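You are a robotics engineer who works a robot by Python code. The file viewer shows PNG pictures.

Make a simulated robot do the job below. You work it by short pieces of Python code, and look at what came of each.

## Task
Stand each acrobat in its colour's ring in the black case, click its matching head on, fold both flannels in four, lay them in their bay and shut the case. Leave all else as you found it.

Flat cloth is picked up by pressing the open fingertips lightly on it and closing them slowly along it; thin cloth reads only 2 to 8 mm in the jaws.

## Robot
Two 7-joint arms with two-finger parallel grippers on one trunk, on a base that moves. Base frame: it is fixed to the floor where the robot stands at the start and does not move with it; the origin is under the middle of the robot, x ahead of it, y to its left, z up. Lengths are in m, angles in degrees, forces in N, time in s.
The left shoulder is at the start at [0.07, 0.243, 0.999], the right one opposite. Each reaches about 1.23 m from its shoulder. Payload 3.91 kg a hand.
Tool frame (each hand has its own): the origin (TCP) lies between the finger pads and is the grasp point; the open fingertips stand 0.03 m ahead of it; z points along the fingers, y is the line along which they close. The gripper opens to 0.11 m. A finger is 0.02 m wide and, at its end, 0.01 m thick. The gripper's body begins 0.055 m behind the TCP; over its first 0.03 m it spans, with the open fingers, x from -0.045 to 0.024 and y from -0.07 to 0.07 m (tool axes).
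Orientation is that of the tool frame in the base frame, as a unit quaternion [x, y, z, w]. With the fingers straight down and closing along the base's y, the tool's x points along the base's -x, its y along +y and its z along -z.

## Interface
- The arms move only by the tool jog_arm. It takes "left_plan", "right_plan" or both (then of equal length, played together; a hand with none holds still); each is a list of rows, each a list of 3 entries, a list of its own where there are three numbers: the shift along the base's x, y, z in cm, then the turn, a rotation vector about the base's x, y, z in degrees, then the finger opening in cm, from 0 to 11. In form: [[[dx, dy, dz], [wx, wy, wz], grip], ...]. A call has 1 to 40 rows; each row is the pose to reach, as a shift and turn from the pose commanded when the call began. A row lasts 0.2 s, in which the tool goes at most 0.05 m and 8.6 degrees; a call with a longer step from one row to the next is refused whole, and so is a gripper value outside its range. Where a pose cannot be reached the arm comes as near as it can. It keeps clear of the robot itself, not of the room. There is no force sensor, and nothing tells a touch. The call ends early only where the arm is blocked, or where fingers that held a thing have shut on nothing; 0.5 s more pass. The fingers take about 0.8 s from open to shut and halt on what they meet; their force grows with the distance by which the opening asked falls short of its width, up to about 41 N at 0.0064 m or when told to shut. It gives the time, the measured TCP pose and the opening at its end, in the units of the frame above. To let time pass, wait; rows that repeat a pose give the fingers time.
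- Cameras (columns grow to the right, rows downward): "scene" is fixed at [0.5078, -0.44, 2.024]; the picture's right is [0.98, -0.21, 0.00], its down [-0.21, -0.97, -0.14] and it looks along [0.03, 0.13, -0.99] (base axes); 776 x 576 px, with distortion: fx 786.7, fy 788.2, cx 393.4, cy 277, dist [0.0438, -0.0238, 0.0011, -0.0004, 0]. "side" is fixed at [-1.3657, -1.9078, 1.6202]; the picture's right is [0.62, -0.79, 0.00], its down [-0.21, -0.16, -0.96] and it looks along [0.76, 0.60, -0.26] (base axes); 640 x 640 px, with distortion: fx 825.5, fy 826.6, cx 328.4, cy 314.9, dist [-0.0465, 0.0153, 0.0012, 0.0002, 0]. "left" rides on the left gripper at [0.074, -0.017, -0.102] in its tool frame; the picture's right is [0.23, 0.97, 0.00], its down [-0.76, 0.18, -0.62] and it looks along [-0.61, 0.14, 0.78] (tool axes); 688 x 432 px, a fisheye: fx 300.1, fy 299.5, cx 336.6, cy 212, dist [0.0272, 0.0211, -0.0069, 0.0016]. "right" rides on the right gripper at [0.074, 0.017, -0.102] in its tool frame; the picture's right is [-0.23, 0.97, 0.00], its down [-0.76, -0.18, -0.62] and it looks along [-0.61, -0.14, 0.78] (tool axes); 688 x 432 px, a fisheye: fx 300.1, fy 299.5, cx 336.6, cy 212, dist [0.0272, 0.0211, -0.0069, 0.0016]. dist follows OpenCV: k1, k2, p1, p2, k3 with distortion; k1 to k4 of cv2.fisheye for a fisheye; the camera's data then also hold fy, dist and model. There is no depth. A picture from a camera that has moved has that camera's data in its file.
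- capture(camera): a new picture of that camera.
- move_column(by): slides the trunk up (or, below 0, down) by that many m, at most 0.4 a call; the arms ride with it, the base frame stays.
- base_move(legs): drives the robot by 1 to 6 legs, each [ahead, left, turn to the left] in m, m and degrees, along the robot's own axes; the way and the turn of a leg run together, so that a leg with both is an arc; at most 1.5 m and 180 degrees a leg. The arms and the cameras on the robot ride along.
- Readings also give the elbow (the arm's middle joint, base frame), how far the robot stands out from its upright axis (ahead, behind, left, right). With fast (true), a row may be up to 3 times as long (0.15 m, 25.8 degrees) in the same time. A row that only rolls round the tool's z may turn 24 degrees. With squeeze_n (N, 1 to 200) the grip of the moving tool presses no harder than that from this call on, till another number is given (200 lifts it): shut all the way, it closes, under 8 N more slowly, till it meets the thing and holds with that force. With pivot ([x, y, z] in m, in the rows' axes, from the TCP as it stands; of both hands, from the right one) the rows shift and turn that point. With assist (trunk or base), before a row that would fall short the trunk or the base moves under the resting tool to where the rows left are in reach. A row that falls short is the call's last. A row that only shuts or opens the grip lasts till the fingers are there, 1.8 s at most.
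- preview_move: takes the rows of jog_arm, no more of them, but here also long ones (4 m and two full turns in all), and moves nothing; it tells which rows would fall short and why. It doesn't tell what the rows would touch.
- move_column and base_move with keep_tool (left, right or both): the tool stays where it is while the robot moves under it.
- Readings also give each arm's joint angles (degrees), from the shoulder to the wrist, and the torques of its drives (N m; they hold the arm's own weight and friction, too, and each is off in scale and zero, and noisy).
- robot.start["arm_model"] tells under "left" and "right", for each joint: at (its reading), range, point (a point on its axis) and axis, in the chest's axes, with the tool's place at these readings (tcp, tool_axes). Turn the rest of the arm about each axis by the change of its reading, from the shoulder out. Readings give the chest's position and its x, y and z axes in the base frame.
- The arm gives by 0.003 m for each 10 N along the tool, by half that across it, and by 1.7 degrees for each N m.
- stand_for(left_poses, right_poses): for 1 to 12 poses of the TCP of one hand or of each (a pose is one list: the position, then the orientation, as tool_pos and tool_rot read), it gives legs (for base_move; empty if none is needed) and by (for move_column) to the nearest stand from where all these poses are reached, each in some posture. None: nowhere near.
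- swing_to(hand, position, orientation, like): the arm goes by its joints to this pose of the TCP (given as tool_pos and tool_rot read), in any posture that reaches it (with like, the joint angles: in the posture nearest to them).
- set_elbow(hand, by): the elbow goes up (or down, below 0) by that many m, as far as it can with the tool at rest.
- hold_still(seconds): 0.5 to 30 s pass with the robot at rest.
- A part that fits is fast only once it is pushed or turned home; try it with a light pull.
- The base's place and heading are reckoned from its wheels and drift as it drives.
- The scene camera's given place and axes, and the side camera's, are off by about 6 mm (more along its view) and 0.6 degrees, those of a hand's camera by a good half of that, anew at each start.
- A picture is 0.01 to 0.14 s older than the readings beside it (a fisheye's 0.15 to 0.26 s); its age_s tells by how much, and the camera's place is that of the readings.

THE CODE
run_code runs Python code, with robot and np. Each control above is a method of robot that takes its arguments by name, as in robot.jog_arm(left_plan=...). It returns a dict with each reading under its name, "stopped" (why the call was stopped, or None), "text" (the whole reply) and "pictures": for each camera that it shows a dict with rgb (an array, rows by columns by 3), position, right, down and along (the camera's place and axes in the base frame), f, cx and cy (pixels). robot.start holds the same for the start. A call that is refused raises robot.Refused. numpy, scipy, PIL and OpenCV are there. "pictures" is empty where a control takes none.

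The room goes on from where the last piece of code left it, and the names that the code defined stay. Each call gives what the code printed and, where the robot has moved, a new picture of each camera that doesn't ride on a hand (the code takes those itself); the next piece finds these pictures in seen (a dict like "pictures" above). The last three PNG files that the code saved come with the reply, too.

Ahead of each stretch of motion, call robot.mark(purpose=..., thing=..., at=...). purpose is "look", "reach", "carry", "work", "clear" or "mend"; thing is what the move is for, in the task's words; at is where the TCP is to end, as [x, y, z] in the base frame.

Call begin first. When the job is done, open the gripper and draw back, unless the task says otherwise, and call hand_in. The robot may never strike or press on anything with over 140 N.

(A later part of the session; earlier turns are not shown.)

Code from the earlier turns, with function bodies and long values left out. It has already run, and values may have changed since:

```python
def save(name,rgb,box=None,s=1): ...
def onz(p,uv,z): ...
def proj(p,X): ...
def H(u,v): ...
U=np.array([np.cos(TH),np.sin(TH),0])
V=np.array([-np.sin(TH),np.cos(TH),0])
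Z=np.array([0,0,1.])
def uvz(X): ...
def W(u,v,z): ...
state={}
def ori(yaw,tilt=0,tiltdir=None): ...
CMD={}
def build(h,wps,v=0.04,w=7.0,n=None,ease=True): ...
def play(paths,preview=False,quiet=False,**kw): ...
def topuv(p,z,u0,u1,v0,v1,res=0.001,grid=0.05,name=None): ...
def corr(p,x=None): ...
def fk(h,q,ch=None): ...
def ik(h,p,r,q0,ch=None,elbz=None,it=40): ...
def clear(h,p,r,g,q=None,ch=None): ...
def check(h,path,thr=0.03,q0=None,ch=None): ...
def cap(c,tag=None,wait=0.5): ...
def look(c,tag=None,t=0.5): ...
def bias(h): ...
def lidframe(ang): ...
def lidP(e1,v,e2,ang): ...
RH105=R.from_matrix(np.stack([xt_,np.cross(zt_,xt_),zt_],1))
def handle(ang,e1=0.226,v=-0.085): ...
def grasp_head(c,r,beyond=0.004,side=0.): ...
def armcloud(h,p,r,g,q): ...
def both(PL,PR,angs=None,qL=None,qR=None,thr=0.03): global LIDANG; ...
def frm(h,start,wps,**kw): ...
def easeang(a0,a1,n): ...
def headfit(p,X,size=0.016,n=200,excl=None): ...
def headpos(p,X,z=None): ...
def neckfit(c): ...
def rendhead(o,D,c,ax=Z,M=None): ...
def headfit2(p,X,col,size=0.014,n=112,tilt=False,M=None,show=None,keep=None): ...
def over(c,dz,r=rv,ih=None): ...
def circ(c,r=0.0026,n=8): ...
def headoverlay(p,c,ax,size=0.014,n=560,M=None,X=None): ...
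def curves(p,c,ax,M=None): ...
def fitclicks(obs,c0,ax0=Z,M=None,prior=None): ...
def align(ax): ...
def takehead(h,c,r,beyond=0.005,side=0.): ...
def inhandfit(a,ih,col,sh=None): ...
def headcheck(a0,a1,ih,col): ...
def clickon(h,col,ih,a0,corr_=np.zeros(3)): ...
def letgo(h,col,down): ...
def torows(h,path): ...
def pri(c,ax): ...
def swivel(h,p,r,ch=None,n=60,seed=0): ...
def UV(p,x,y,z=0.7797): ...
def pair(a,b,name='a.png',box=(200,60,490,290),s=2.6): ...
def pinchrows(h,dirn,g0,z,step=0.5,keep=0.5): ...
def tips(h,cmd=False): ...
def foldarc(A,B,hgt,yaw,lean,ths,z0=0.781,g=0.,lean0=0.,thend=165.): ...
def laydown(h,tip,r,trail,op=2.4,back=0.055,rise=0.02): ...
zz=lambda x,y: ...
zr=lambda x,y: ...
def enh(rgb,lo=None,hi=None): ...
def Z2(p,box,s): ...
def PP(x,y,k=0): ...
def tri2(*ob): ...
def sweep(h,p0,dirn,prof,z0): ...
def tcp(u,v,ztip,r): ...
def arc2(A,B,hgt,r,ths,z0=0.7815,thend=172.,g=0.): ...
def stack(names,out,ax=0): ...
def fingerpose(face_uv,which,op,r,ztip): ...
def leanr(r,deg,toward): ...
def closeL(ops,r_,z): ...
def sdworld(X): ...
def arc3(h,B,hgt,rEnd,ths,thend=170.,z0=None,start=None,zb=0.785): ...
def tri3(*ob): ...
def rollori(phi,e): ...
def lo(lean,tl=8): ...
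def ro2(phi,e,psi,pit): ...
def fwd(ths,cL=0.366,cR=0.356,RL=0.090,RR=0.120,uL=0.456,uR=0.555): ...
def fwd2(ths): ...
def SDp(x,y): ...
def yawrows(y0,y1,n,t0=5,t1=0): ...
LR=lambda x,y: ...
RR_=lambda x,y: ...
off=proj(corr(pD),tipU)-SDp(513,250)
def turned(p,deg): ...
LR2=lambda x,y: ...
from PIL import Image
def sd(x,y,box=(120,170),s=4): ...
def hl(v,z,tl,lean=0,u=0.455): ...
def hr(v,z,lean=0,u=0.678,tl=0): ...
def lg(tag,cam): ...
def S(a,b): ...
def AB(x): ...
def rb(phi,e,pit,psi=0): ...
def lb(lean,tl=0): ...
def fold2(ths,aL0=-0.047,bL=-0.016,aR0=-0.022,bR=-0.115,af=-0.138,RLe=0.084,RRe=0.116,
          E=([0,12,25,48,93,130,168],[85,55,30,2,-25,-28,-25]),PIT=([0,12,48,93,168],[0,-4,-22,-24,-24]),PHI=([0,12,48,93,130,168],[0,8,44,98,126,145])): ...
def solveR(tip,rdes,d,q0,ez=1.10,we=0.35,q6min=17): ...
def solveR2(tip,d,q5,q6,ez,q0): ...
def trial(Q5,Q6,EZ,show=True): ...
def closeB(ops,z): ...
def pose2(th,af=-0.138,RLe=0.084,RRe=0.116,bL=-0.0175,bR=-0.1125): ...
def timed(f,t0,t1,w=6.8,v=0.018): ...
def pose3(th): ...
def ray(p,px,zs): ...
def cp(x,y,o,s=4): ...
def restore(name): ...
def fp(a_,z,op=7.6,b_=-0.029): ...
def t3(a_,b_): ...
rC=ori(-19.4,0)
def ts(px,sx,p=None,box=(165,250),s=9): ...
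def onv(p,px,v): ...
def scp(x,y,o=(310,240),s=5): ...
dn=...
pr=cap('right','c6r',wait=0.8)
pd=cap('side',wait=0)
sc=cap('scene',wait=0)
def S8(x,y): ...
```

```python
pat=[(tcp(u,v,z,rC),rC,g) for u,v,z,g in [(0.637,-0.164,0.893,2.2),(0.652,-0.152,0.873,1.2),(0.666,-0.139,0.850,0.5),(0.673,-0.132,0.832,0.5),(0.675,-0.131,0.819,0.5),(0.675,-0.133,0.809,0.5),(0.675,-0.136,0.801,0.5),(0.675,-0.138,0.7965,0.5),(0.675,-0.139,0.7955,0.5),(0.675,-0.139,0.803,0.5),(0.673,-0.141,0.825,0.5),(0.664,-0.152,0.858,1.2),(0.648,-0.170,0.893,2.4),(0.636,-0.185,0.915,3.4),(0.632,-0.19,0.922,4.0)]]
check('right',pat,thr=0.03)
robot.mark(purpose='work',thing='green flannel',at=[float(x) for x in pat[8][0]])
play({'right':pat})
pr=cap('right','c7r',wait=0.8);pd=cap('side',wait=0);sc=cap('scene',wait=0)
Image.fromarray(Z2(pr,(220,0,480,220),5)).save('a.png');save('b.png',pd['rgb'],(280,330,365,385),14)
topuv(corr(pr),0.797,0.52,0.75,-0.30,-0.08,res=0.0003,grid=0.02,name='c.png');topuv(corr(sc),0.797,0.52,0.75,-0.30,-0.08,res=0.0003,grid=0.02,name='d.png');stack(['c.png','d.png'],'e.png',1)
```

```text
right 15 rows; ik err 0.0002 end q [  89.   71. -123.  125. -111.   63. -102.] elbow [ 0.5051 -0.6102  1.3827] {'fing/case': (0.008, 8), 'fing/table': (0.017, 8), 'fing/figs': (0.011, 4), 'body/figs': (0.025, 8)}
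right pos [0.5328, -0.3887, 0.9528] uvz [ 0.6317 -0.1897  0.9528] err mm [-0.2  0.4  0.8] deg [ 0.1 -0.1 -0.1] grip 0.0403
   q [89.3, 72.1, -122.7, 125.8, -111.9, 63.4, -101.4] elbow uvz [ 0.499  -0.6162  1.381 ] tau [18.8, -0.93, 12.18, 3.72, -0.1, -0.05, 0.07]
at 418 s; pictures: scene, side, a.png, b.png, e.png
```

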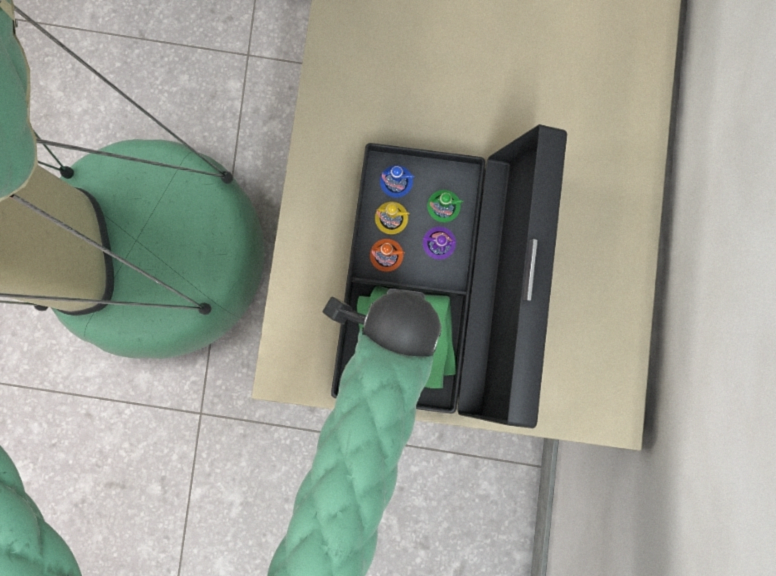

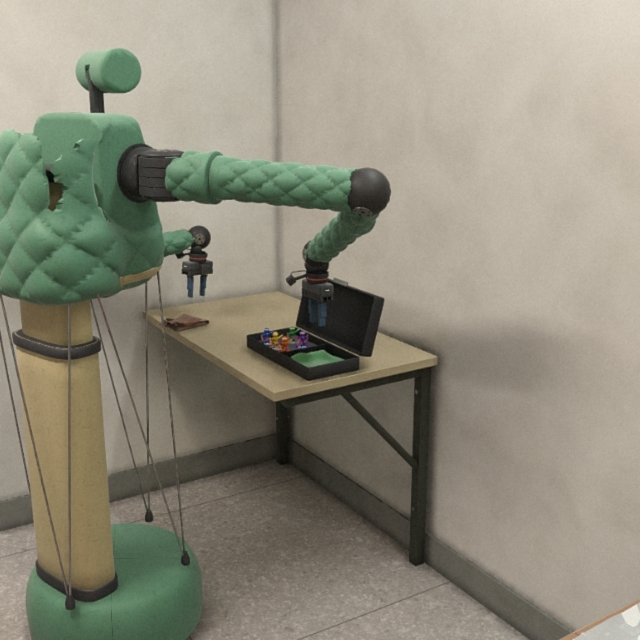

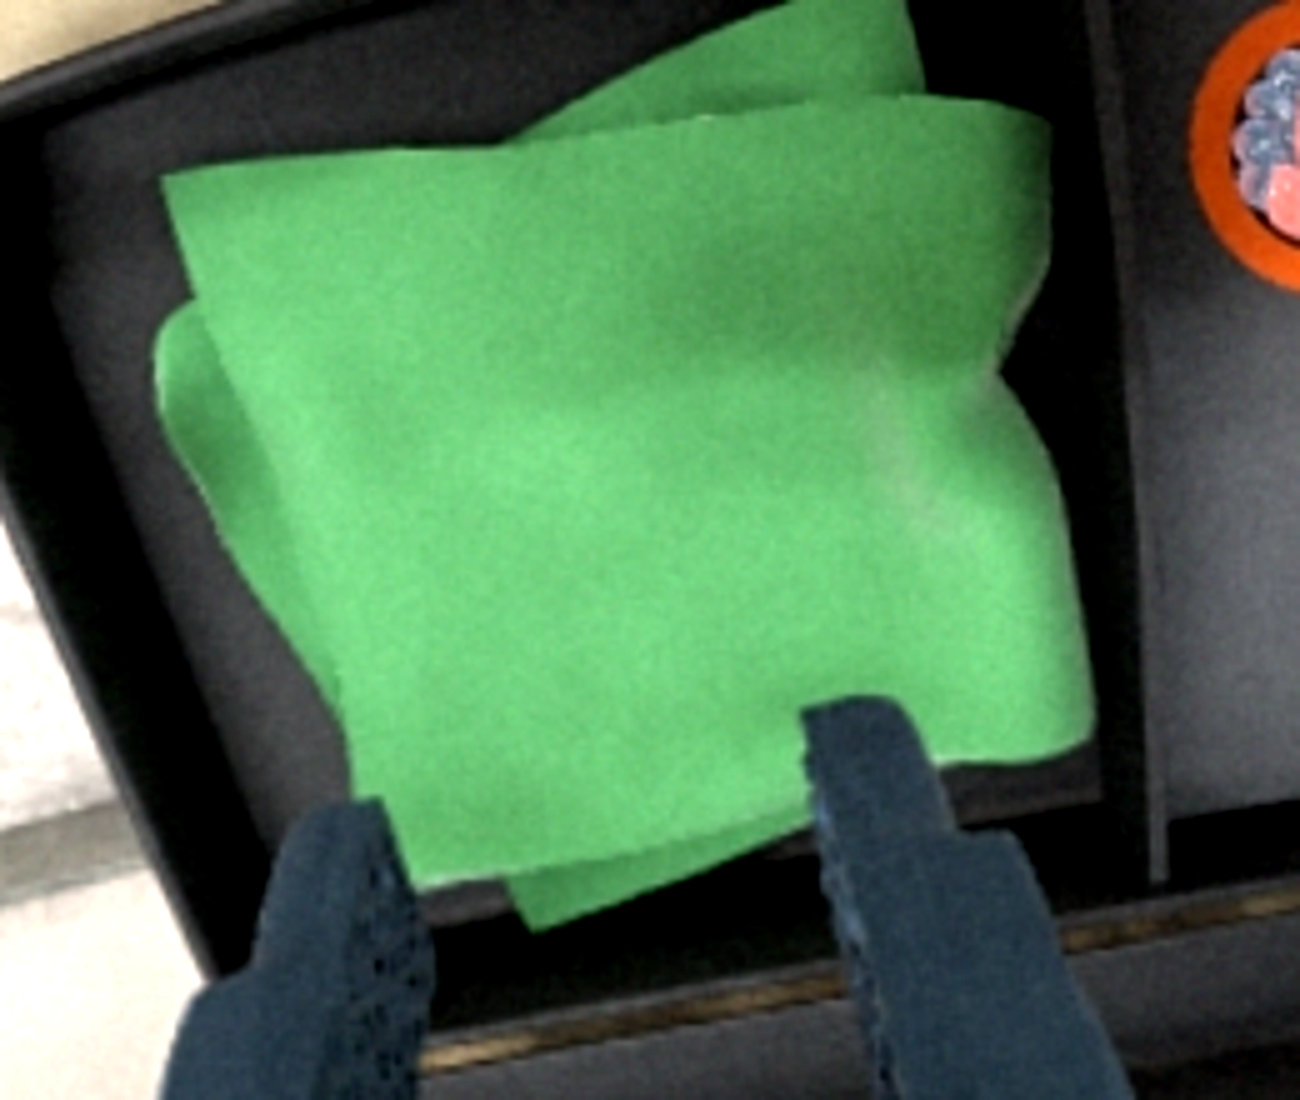

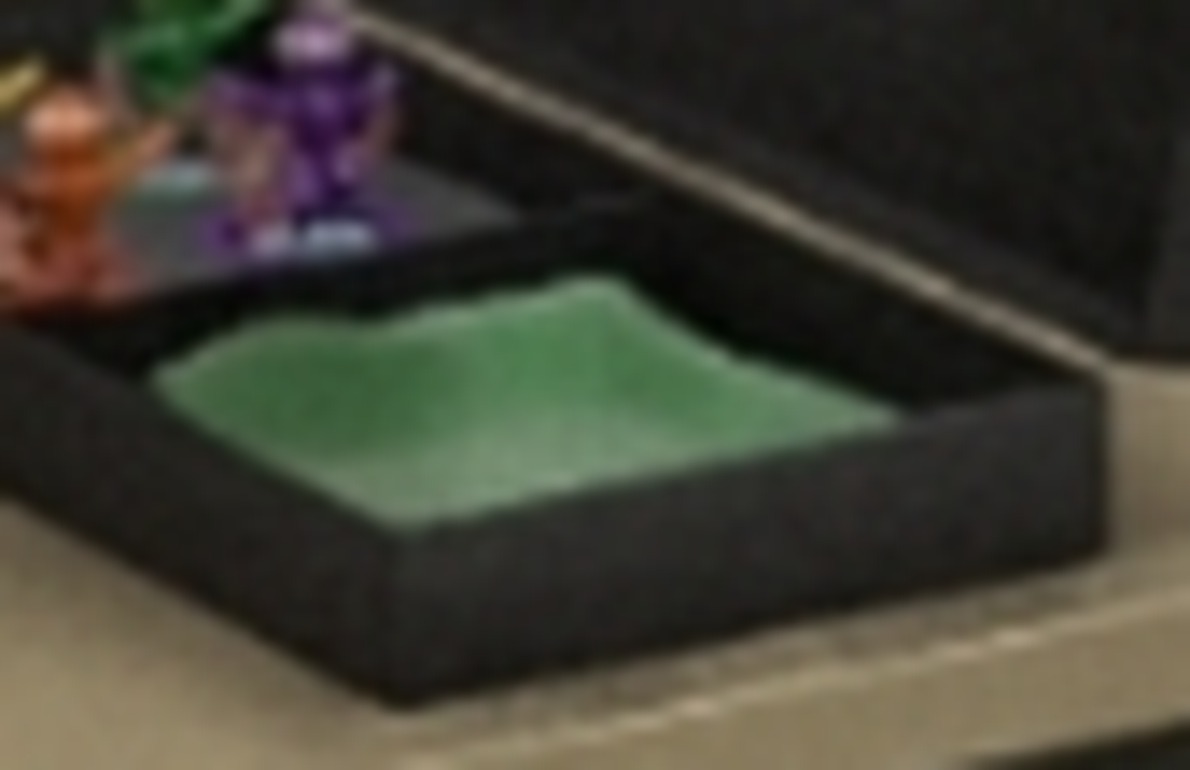

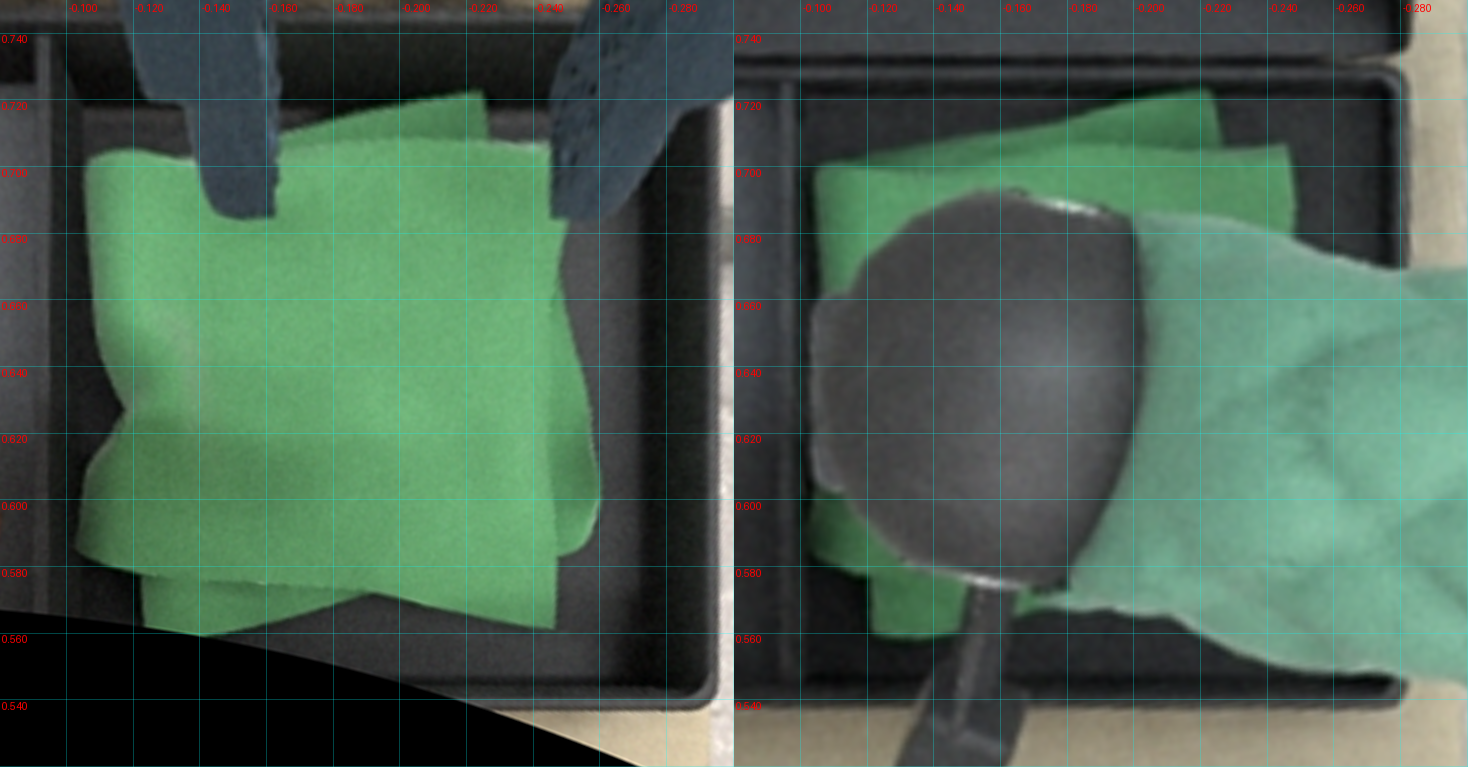

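```python
def hpose(ang,hang,e1=0.1965,v=-0.085):
    """fingertips at e1 on the lip of the lid at ang; hand pitched as for hang"""
    r=lidframe(hang)*RH105;return lidP(e1,v,0.007,ang)-r.apply([0,0,0.03]),r
for h in('right','left'):
    q=np.array(state[h+'_joint angles']);p0,r0,_=CMD[h]
    P=build(h,[(W(0.70,-0.10 if h=='right' else 0.15,1.10),ori(-80,0),3.0),(*handle(105,0.28),3.0)])
    q=check(h,P,thr=0.04)
    for ang,hang in[(105,105),(90,90),(70,70),(50,50),(35,40),(20,33),(10,29),(0,26)]:
        LIDANG=ang;p_,r_=hpose(ang,hang)
        q,e=ik(h,p_,r_,q,it=80)
        print(ang,np.round(q),round(e,4),'elbow',np.round(uvz(fk(h,q)[2][3]),2),'wrist',np.round(uvz(fk(h,q)[2][5]),2),{k:round(v,3) for k,v in clear(h,p_,r_,1.2,q).items() if v<0.04})
    LIDANG=105
print(state['stands out'],state['chest position'],uvz(np.array(state['chest position'])))
```

```text
right 15 rows; ik err 0.0002 end q [  94.   56. -110.   99.  -77.   81.  -30.] elbow [ 0.6059 -0.4936  1.4185] {'fing/lid': (0.038, 12)}
105 [  91.   55. -111.  100.  -79.   77.  -30.] 0.0 elbow [ 0.61 -0.49  1.4 ] wrist [ 0.84 -0.09  1.22] {'fing/lid': -0.001}
90 [  94.   60. -114.  115.  -97.   70.  -15.] 0.0 elbow [ 0.58 -0.53  1.41] wrist [ 0.74 -0.09  1.24] {'fing/lid': -0.001}
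70 [  92.   63. -118.  131. -128.   71.    8.] 0.0001 elbow [ 0.56 -0.55  1.4 ] wrist [ 0.59 -0.09  1.22] {'fing/lid': -0.001}
50 [  83.   60. -124.  140. -163.   84.   27.] 0.0 elbow [ 0.58 -0.53  1.35] wrist [ 0.47 -0.09  1.15] {'fing/lid': -0.001}
35 [  93.   40. -147.  140. -164.   94.   54.] 0.0266 elbow [ 0.66 -0.38  1.4 ] wrist [ 0.41 -0.07  1.1 ] {'fing/lid': -0.001}
20 [  87.   30. -147.  137. -164.  104.   66.] 0.0404 elbow [ 0.68 -0.28  1.35] wrist [ 0.37 -0.03  1.05] {'fing/lid': -0.001, 'fing/figs': 0.032}
10 [  84.   25. -147.  133. -164.  108.   72.] 0.0552 elbow [ 0.68 -0.23  1.32] wrist [ 0.36 -0.01  1.01] {'fing/lid': -0.002, 'fing/case': 0.027, 'fing/figs': 0.021}
0 [  80.   21. -147.  129. -164.  111.   75.] 0.0695 elbow [ 0.68 -0.2   1.29] wrist [0.35 0.01 0.98] {'fing/lid': -0.001, 'fing/case': 0.006, 'fing/table': 0.036, 'fing/figs': 0.017, 'body/table': 0.036}
left 19 rows; ik err 0.0002 end q [  64.  -15.  -65.   59.   63. -112.  -42.] elbow [0.4885 0.244  1.196 ] {'fing/lid': (0.039, 16)}
105 [  61.  -14.  -67.   60.   61. -110.  -42.] 0.0 elbow [0.48 0.25 1.17] wrist [ 0.84 -0.08  1.22] {'fing/lid': -0.001}
90 [  58.   -7.  -70.   81.   53. -105.  -32.] 0.0001 elbow [0.45 0.31 1.13] wrist [ 0.74 -0.08  1.24] {'fing/lid': -0.001}
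70 [ 55.   0. -78. 101.  37. -99. -22.] 0.0001 elbow [0.42 0.37 1.1 ] wrist [ 0.59 -0.08  1.22] {'fing/lid': -0.001}
50 [ 52.   5. -89. 112.  13. -95. -12.] 0.0 elbow [0.39 0.4  1.07] wrist [ 0.47 -0.08  1.15] {'fing/lid': -0.001}
35 [ 49.   6. -97. 114.  -1. -93.  -6.] 0.0 elbow [0.37 0.41 1.05] wrist [ 0.41 -0.08  1.08] {'fing/lid': -0.001}
20 [  47.    7. -103.  113.  -13.  -91.   -1.] 0.0002 elbow [0.34 0.42 1.03] wrist [ 0.36 -0.08  1.02] {'fing/lid': -0.001, 'fing/figs': 0.032}
10 [  45.    8. -107.  110.  -20.  -90.    2.] 0.0 elbow [0.33 0.41 1.02] wrist [ 0.35 -0.08  0.97] {'fing/lid': -0.002, 'fing/case': 0.027, 'fing/figs': 0.021}
0 [  44.    7. -109.  106.  -25.  -88.    5.] 0.0 elbow [0.32 0.41 1.  ] wrist [ 0.34 -0.08  0.93] {'fing/lid': -0.001, 'fing/case': 0.006, 'fing/table': 0.036, 'fing/figs': 0.017, 'body/table': 0.036}
[0.75, 0.27, 0.68, 0.84] [0.0104, -0.0016, 1.4031] [0.0103 0.0019 1.4031]
at 418 s; pictures: none, as the robot has not moved
```

```python
nB=np.cos(np.radians(14.9))*U+np.sin(np.radians(14.9))*V
rB=leanr(ori(-109.4+14.9,0),4,nB)
cB=np.array([0.537,0.509])-0.027*np.array([nB@U,nB@V])
pB0=fingerpose(cB,-nB,4.0,rB,0.7820)
a=build('left',[(pB0+0.025*Z,rB,4.0,0.02),(pB0,rB,4.0,0.007)])
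a2_=[(pB0-nB*(4.0-g)/100*0.2+Z*0.0008*(4.0-g)/4.0,rB,g) for g in(3.5,3.0,2.5,2.0,1.5,1.0,0.5,0,0)]
rP=ori(-30,0);b=build('right',[(tcp(0.60,-0.33,0.945,rC),rC,4.0),(tcp(0.55,-0.50,0.95,rP),rP,4.0)],v=0.035)
print(len(a),len(b));both(a,b,thr=0.04)
n=max(len(a),len(b));a+=[a[-1]]*(n-len(a));b+=[b[-1]]*(n-len(b))
r=robot.preview_move(left_plan=torows('left',a),right_plan=torows('right',b));print(r['text'])
if 'every row' in r['text']:
    robot.mark(purpose='reach',thing='brown flannel',at=[float(x) for x in pB0])
    play({'left':a,'right':b})
    pl=look('left','d1l');save('b.png',pl['rgb'],(100,0,500,280),3)
    sc=cap('scene',wait=0);topuv(corr(sc),0.797,0.52,0.75,-0.30,-0.08,res=0.0003,grid=0.02,name='d.png')
```

```text
9 11
11 rows ik err 0.0002 [ 22.  40. -40.  99.  46. -95. -59.] [  92.  111. -121.  124. -108.   66. -132.] elbows [0.0579 0.6258 1.0141] [ 0.1677 -0.7438  1.3821] {'l:fing/table': (0.001, 10), 'arms': (0.345, 0)}
every row is in reach
left pos [0.6705, 0.3005, 0.8119] uvz [0.5326 0.5062 0.8119] err mm [-0.1 -1.6  1.4] deg [0.3 0.  0.2] grip 0.0394
   q [22.4, 40.1, -39.7, 99.2, 46.4, -94.9, -58.3] elbow uvz [0.0552 0.6259 1.017 ] tau [25.75, 15.93, 14.54, 12.5, 0.06, 0.18, 0.25]
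right pos [0.3523, -0.6539, 0.9803] uvz [ 0.5495 -0.4998  0.9803] err mm [-0.4  0.4  0.3] deg [-0.  -0.1 -0.1] grip 0.0403
   q [91.4, 111.3, -120.5, 125.3, -108.6, 66.7, -131.8] elbow uvz [ 0.1612 -0.7469  1.381 ] tau [2.13, -3.85, 12.5, 3.45, -0.19, -0.08, 0.12]
at 422 s; pictures: scene, side, b.png, d.png
```

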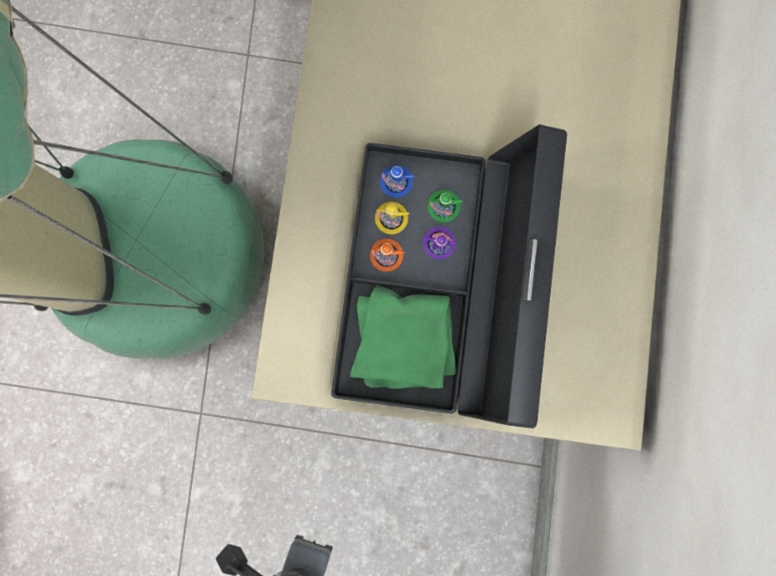

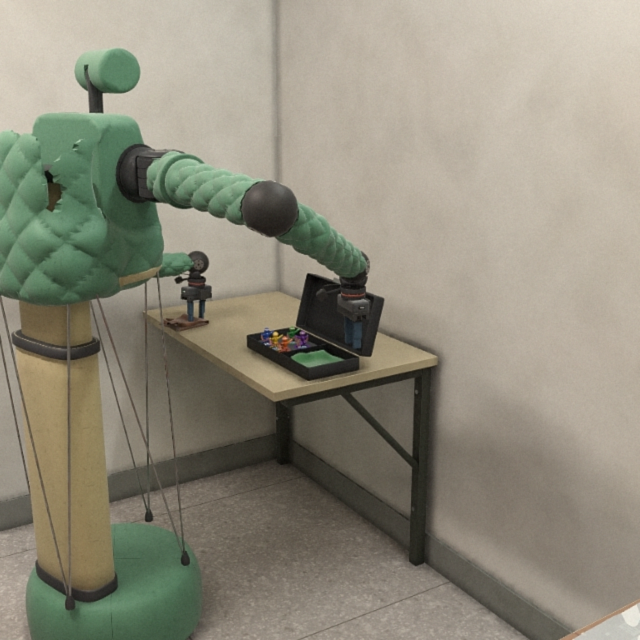

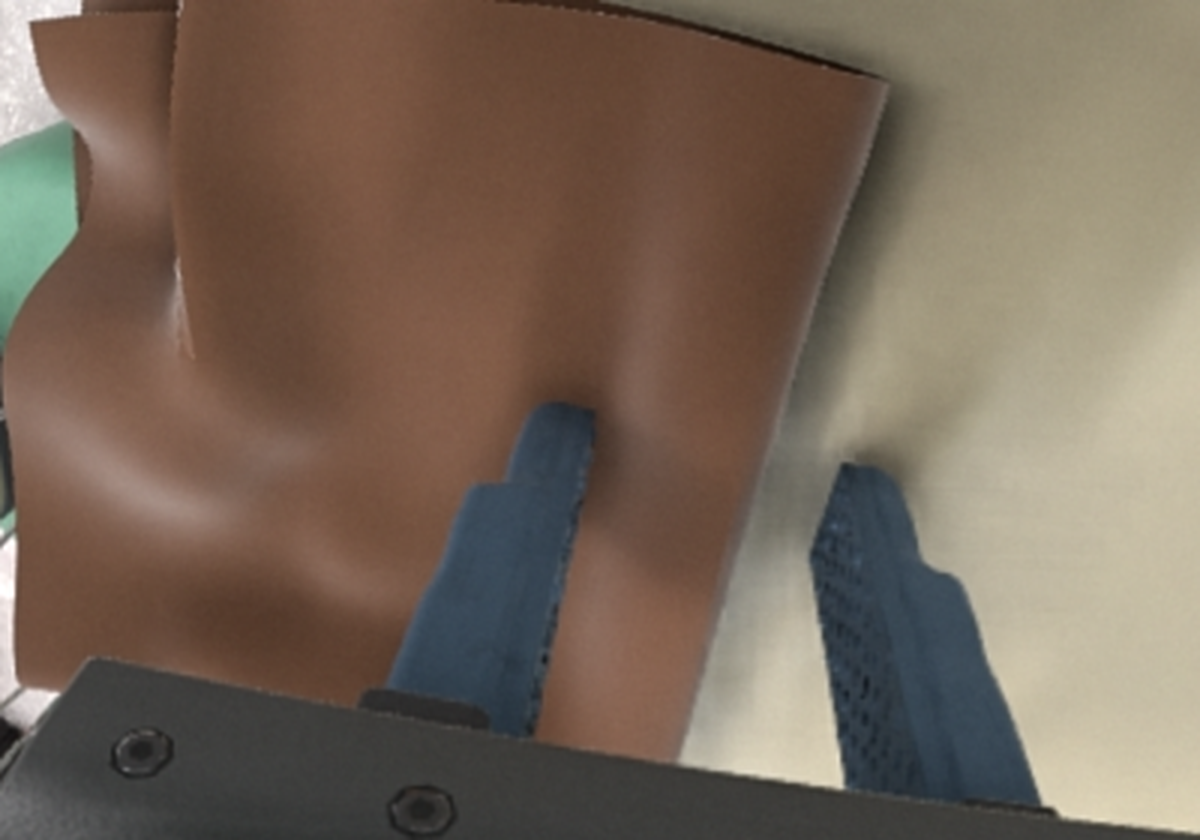

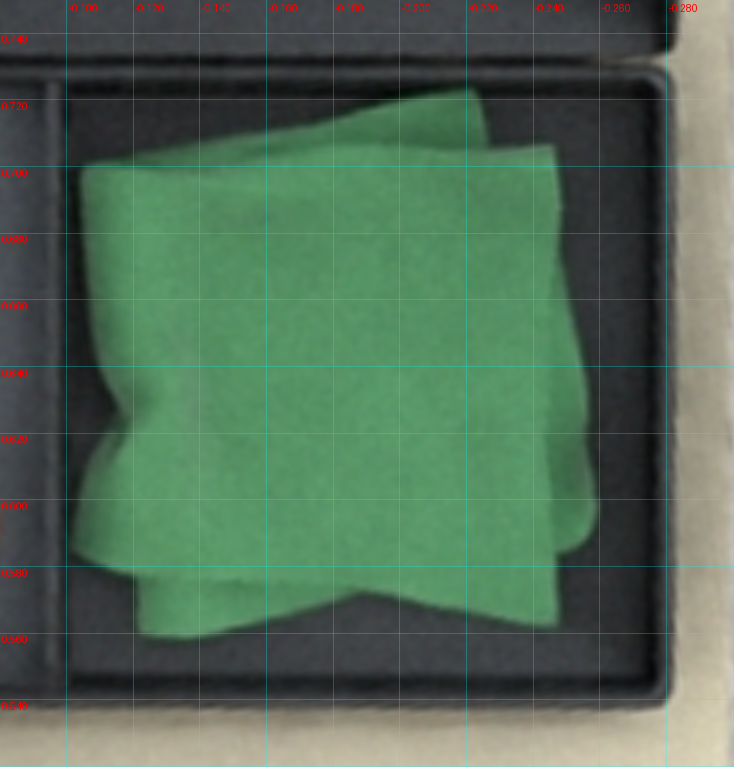

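```python
play({'left':a2_})
pl=look('left','d2l');save('b.png',pl['rgb'],(100,0,500,280),3);save('a.png',cap('side',wait=0)['rgb'],(150,280,240,350),10)
```

```text
left pos [0.6635, 0.3007, 0.8145] uvz [0.5259 0.504  0.8145] err mm [ 0.8 -2.   3.2] deg [ 0.  -0.1  0.1] grip 0.0082
   q [21.7, 40.6, -39.4, 100.4, 46.6, -94.7, -58.0] elbow uvz [0.0479 0.6286 1.019 ] tau [22.28, 17.94, 12.53, 10.66, -0.02, -0.25, 0.14]
at 424 s; pictures: scene, side, b.png, a.png
```

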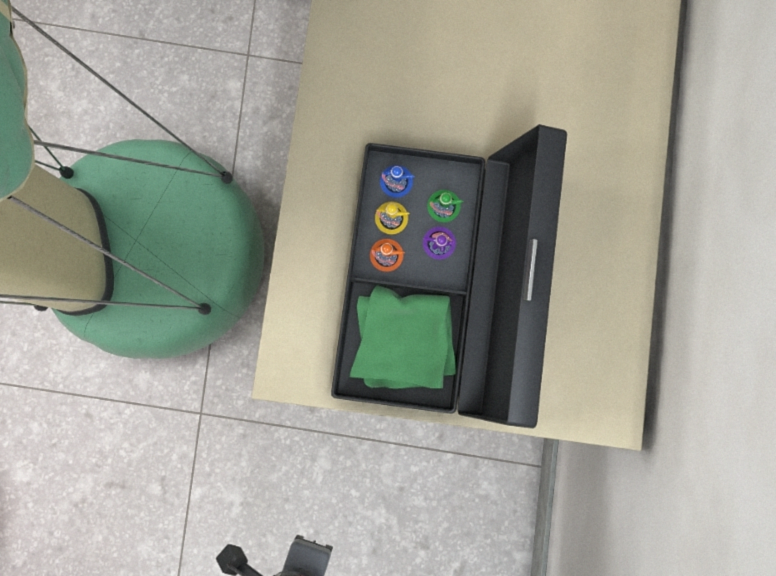

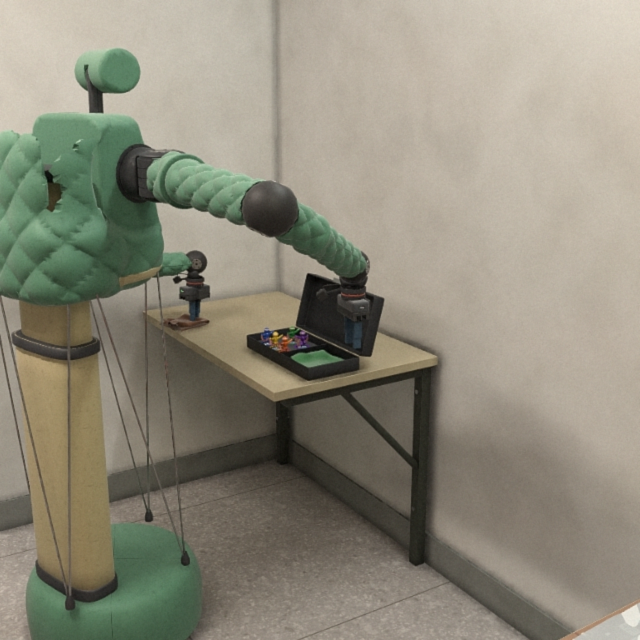

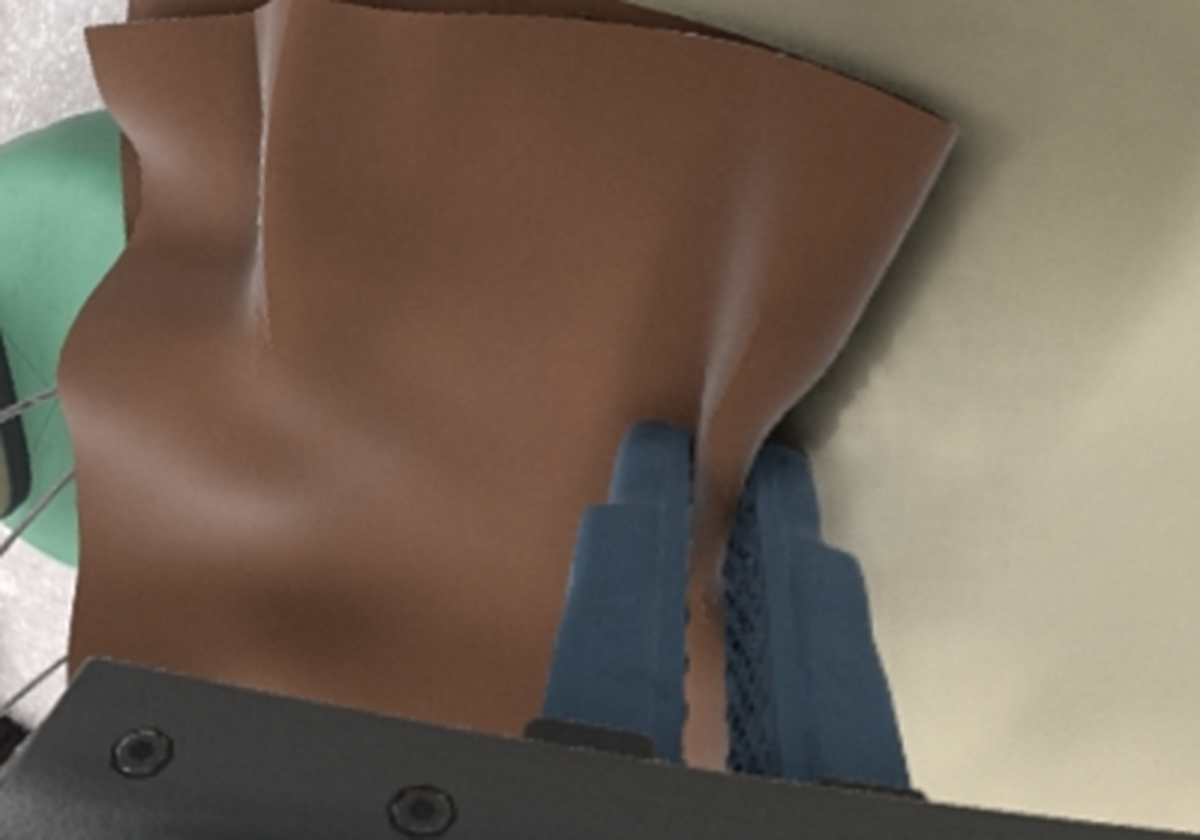

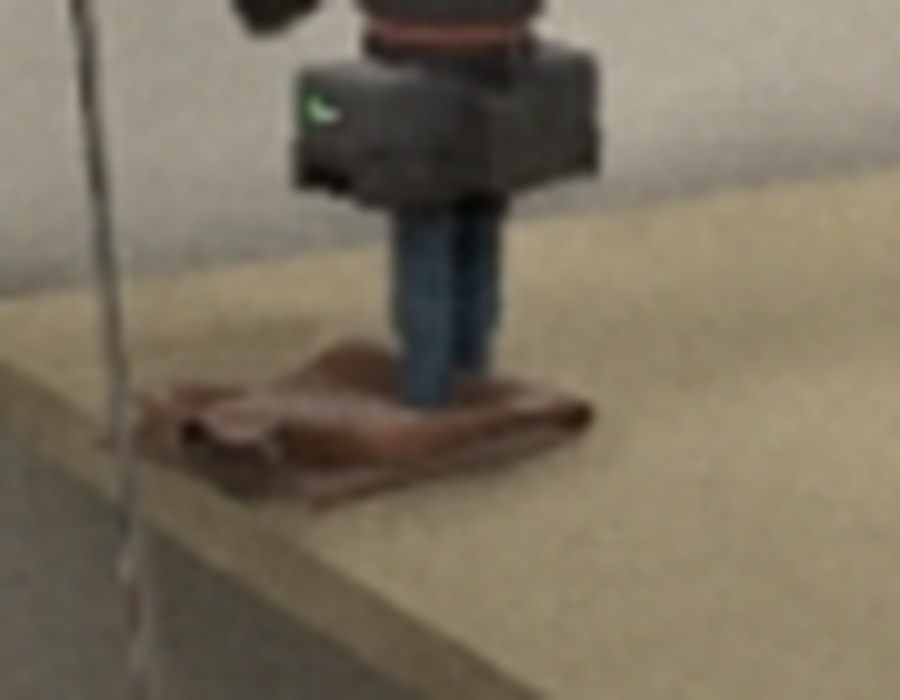

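```python
def lbr(yaw,lean): 
    n_=np.cos(np.radians(yaw))*U+np.sin(np.radians(yaw))*V;return leanr(ori(-109.4+yaw,0),lean,n_)
r1,r2,r3=lbr(14.9,0),lbr(12,-10),lbr(6,-18)
wp=[(tcp(0.520,0.502,0.815,r1),r1,0.,0.012),(tcp(0.510,0.492,0.875,r2),r2,0.,0.018),(tcp(0.52,0.44,0.945,r3),r3,0.,0.022)]
a=build('left',wp);q=check('left',a,thr=0.08)
r=robot.preview_move(left_plan=torows('left',a));print(r['text'])
if 'every row' in r['text']:
    robot.mark(purpose='carry',thing='brown flannel',at=[float(x) for x in tcp(0.68,-0.197,0.812,lbr(0,0))])
    play({'left':a},squeeze_n=7)
    pl=cap('left','d3l',wait=0.8);pd=cap('side',wait=0)
    save('b.png',pl['rgb'],None,2);save('a.png',pd['rgb'],(150,245,260,350),9)
```

```text
left 12 rows; ik err 0.0002 end q [ 20.  46. -37. 123.  40. -91. -55.] elbow [0.0181 0.6571 1.0452] {'fing/table': (0.007, 0), 'forearm/wall': (0.049, 8), 'elbow/wall': (0.029, 8)}
every row is in reach
left pos [0.6274, 0.2443, 0.973] uvz [0.5106 0.4388 0.973 ] err mm [-0.2 -0.1 -0.5] deg [-0.1  0.2  0.2] grip 0.0074
   q [20.3, 46.3, -36.3, 124.1, 40.6, -90.5, -54.2] elbow uvz [0.0145 0.6603 1.048 ] tau [22.33, 18.46, 15.32, 12.06, -0.26, 0.27, 0.09]
at 428 s; pictures: scene, side, b.png, a.png
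```

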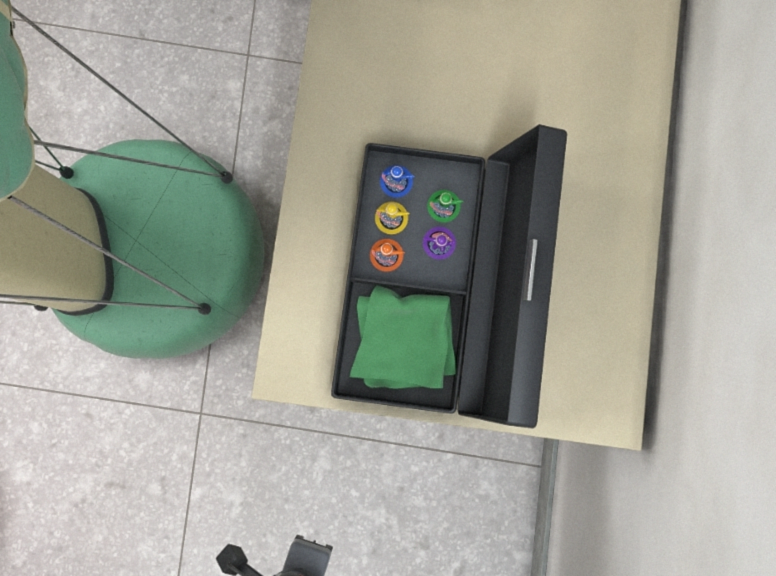

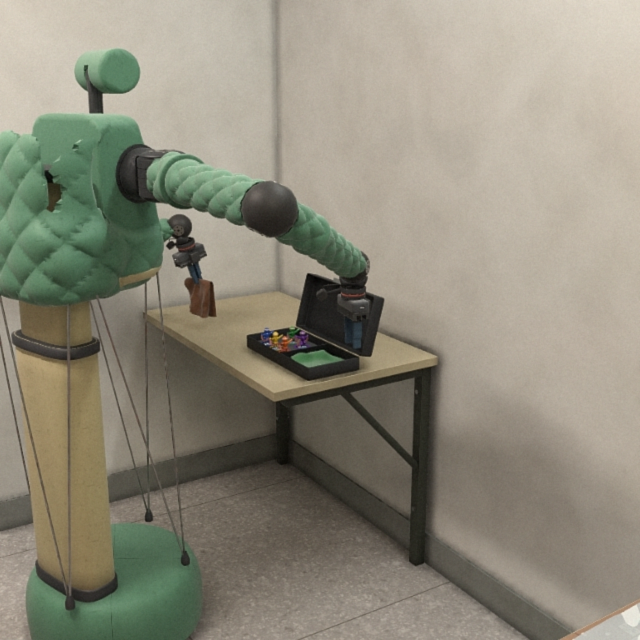

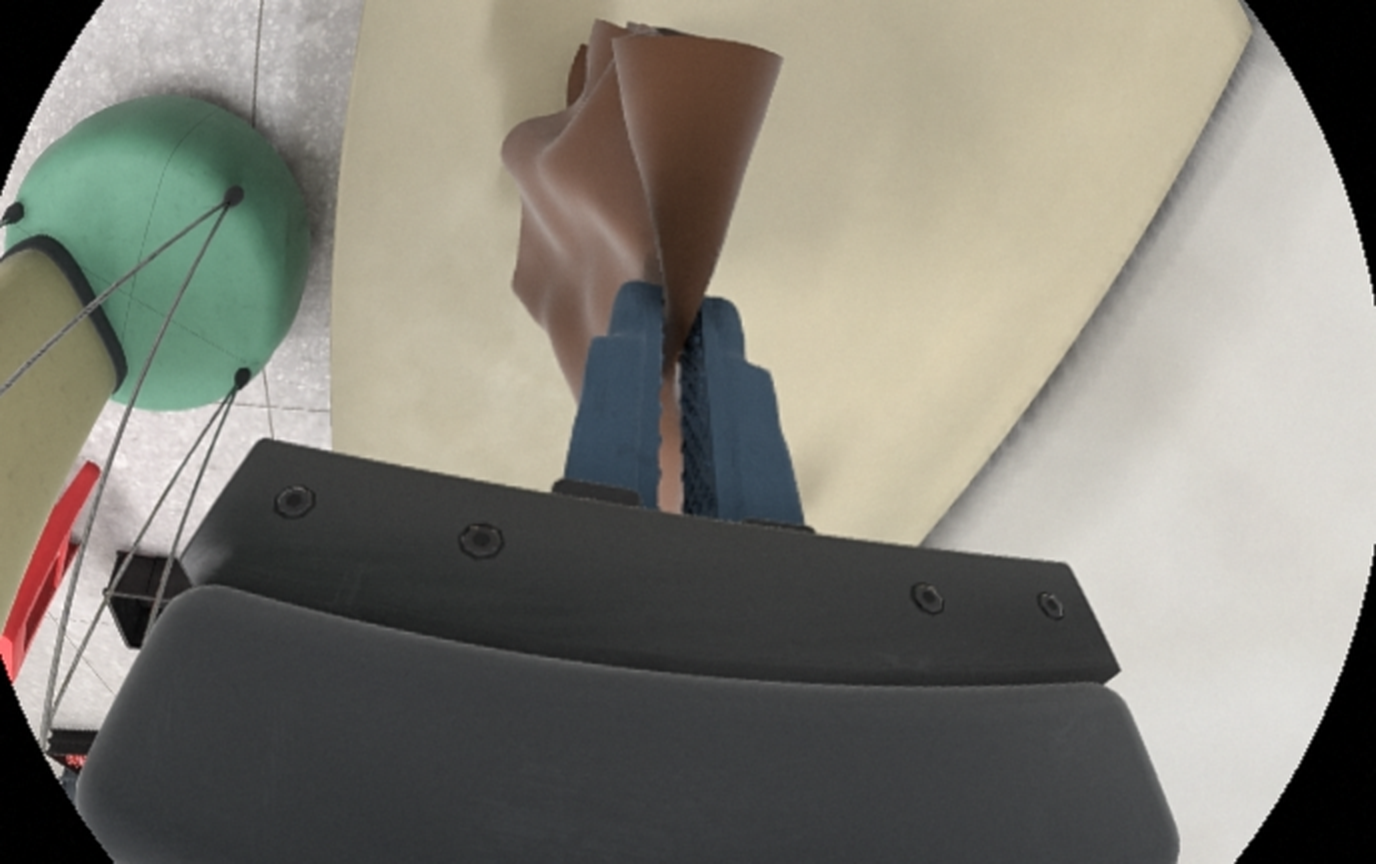

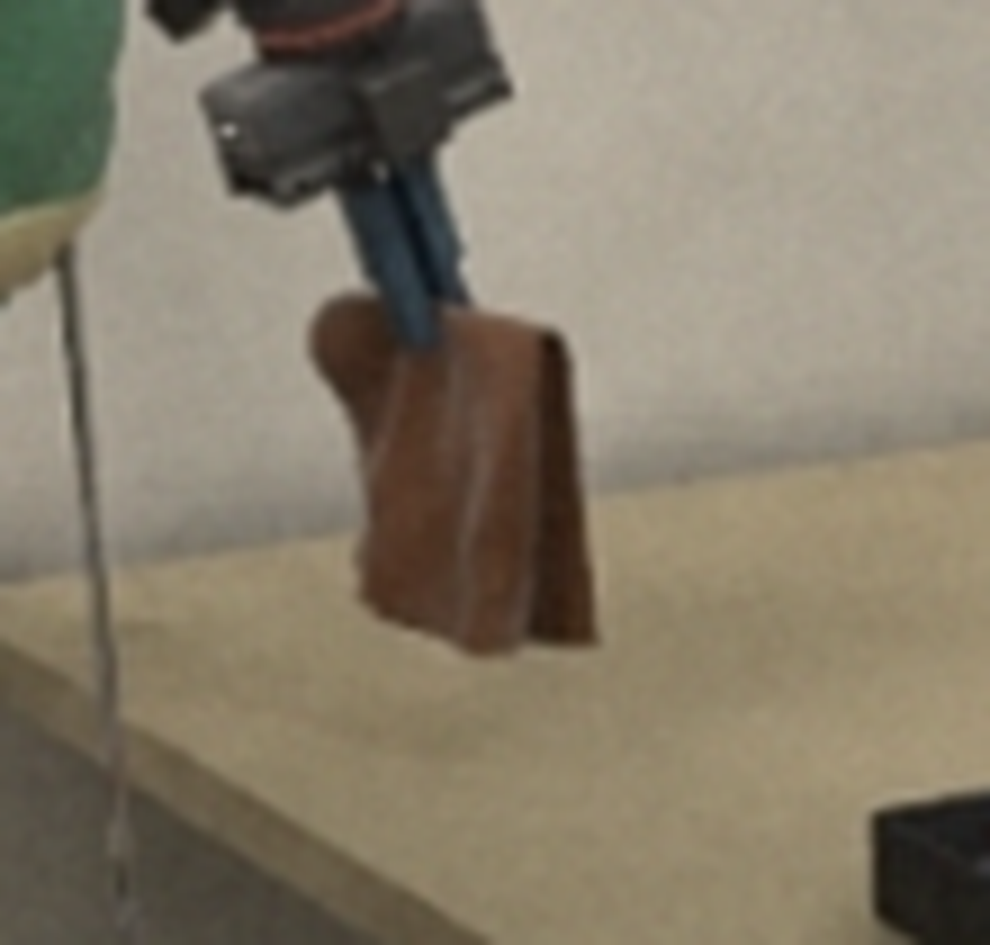

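```python
r4,r5,r6=lbr(2,-16),lbr(0,-8),lbr(0,0)
wp=[(tcp(0.555,0.22,1.0,r4),r4,0.),(tcp(0.58,0.0,1.012,r5),r5,0.),(tcp(0.582,-0.16,0.995,r6),r6,0.,0.028),(tcp(0.578,-0.197,0.935,r6),r6,0.,0.018)]
a=build('left',wp,v=0.035)
lay=[(tcp(u,-0.197,z,r6),r6,0.) for u,z in [(0.577,0.927),(0.579,0.917),(0.587,0.906),(0.599,0.894),(0.613,0.880),(0.628,0.865),(0.643,0.850),(0.657,0.837),(0.666,0.829),(0.678,0.812)]]
qL,qR=both(a,[tuple(CMD['right'])],thr=0.06);both(lay,[tuple(CMD['right'])],qL=qL,qR=qR,thr=0.05)
r=robot.preview_move(left_plan=torows('left',a+lay));print(r['text'],len(a))
```

```text
24 rows ik err 0.0002 [  41.  -11.  -74.   91.   39. -109.  -24.] [  91.  110. -121.  124. -108.   66. -132.] elbows [0.3641 0.2341 1.0167] [ 0.1685 -0.7465  1.3805] {'l:forearm/wall': (0.058, 0), 'l:elbow/wall': (0.038, 0), 'arms': (0.193, 23)}
10 rows ik err 0.0002 [ 42. -15. -75.  68.  37. -93. -35.] [  91.  110. -121.  124. -108.   66. -132.] elbows [0.3758 0.2021 1.0316] [ 0.1685 -0.7465  1.3805] {'l:fing/lid': (0.038, 9), 'l:fing/case': (0.025, 9), 'l:fing/table': (0.034, 9), 'l:body/lid': (0.036, 9), 'l:wrist/lid': (0.047, 9), 'arms': (0.193, 0)}
every row is in reach 24
at 428 s; pictures: scene, side
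```

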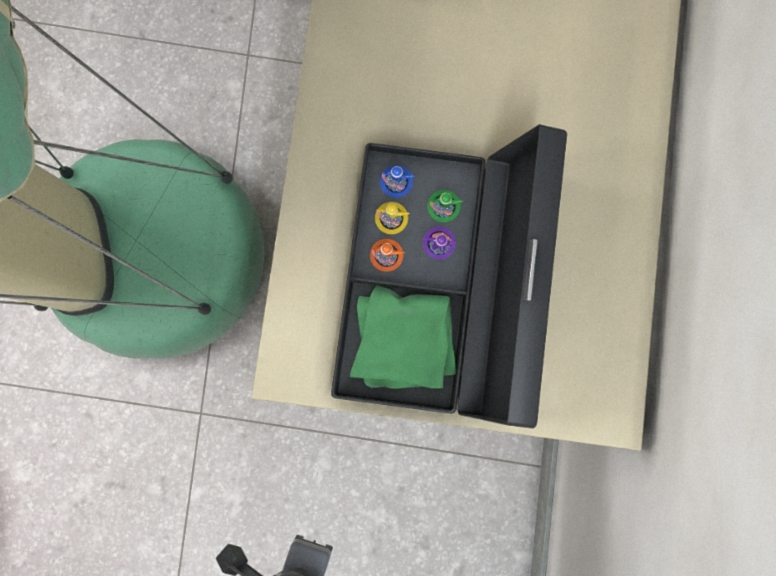

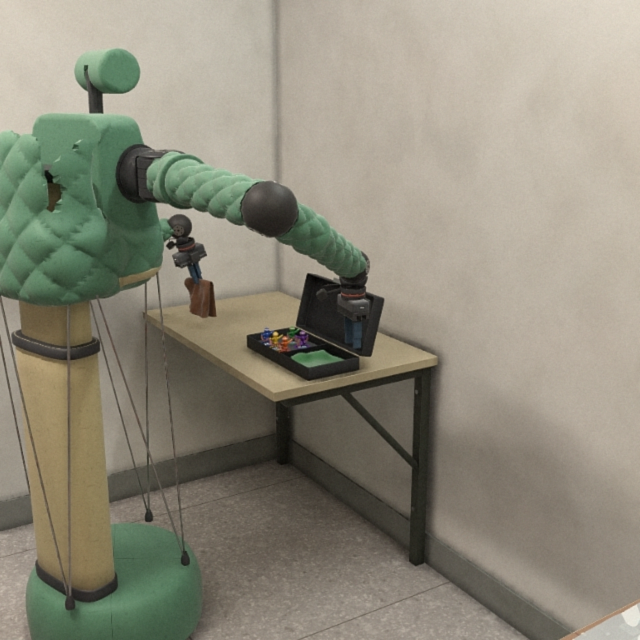

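```python
wp[-1]=(tcp(0.578,-0.197,0.94,r6),r6,0.,0.018);a=build('left',wp,v=0.035)
play({'left':a})
pl=cap('left','d4l',wait=0.8);pd=cap('side',wait=0);pr=cap('right','d4r',wait=0);sc=cap('scene',wait=0)
save('b.png',pl['rgb'],None,2);save('a.png',pd['rgb'],(260,280,400,400),8);save('c.png',pr['rgb'],None,2)
```

```text
left pos [0.48, -0.3783, 0.9705] uvz [ 0.5784 -0.1974  0.9705] err mm [ 0.3 -0.5  0.5] deg [ 0.2 -0.   0.1] grip 0.0074
   q [57.1, -8.6, -87.8, 92.8, 57.1, -97.8, -11.0] elbow uvz [0.4442 0.289  1.117 ] tau [34.56, -17.47, 17.1, 10.18, 0.03, -0.16, 0.17]
at 434 s; pictures: scene, side, b.png, a.png, c.png
```

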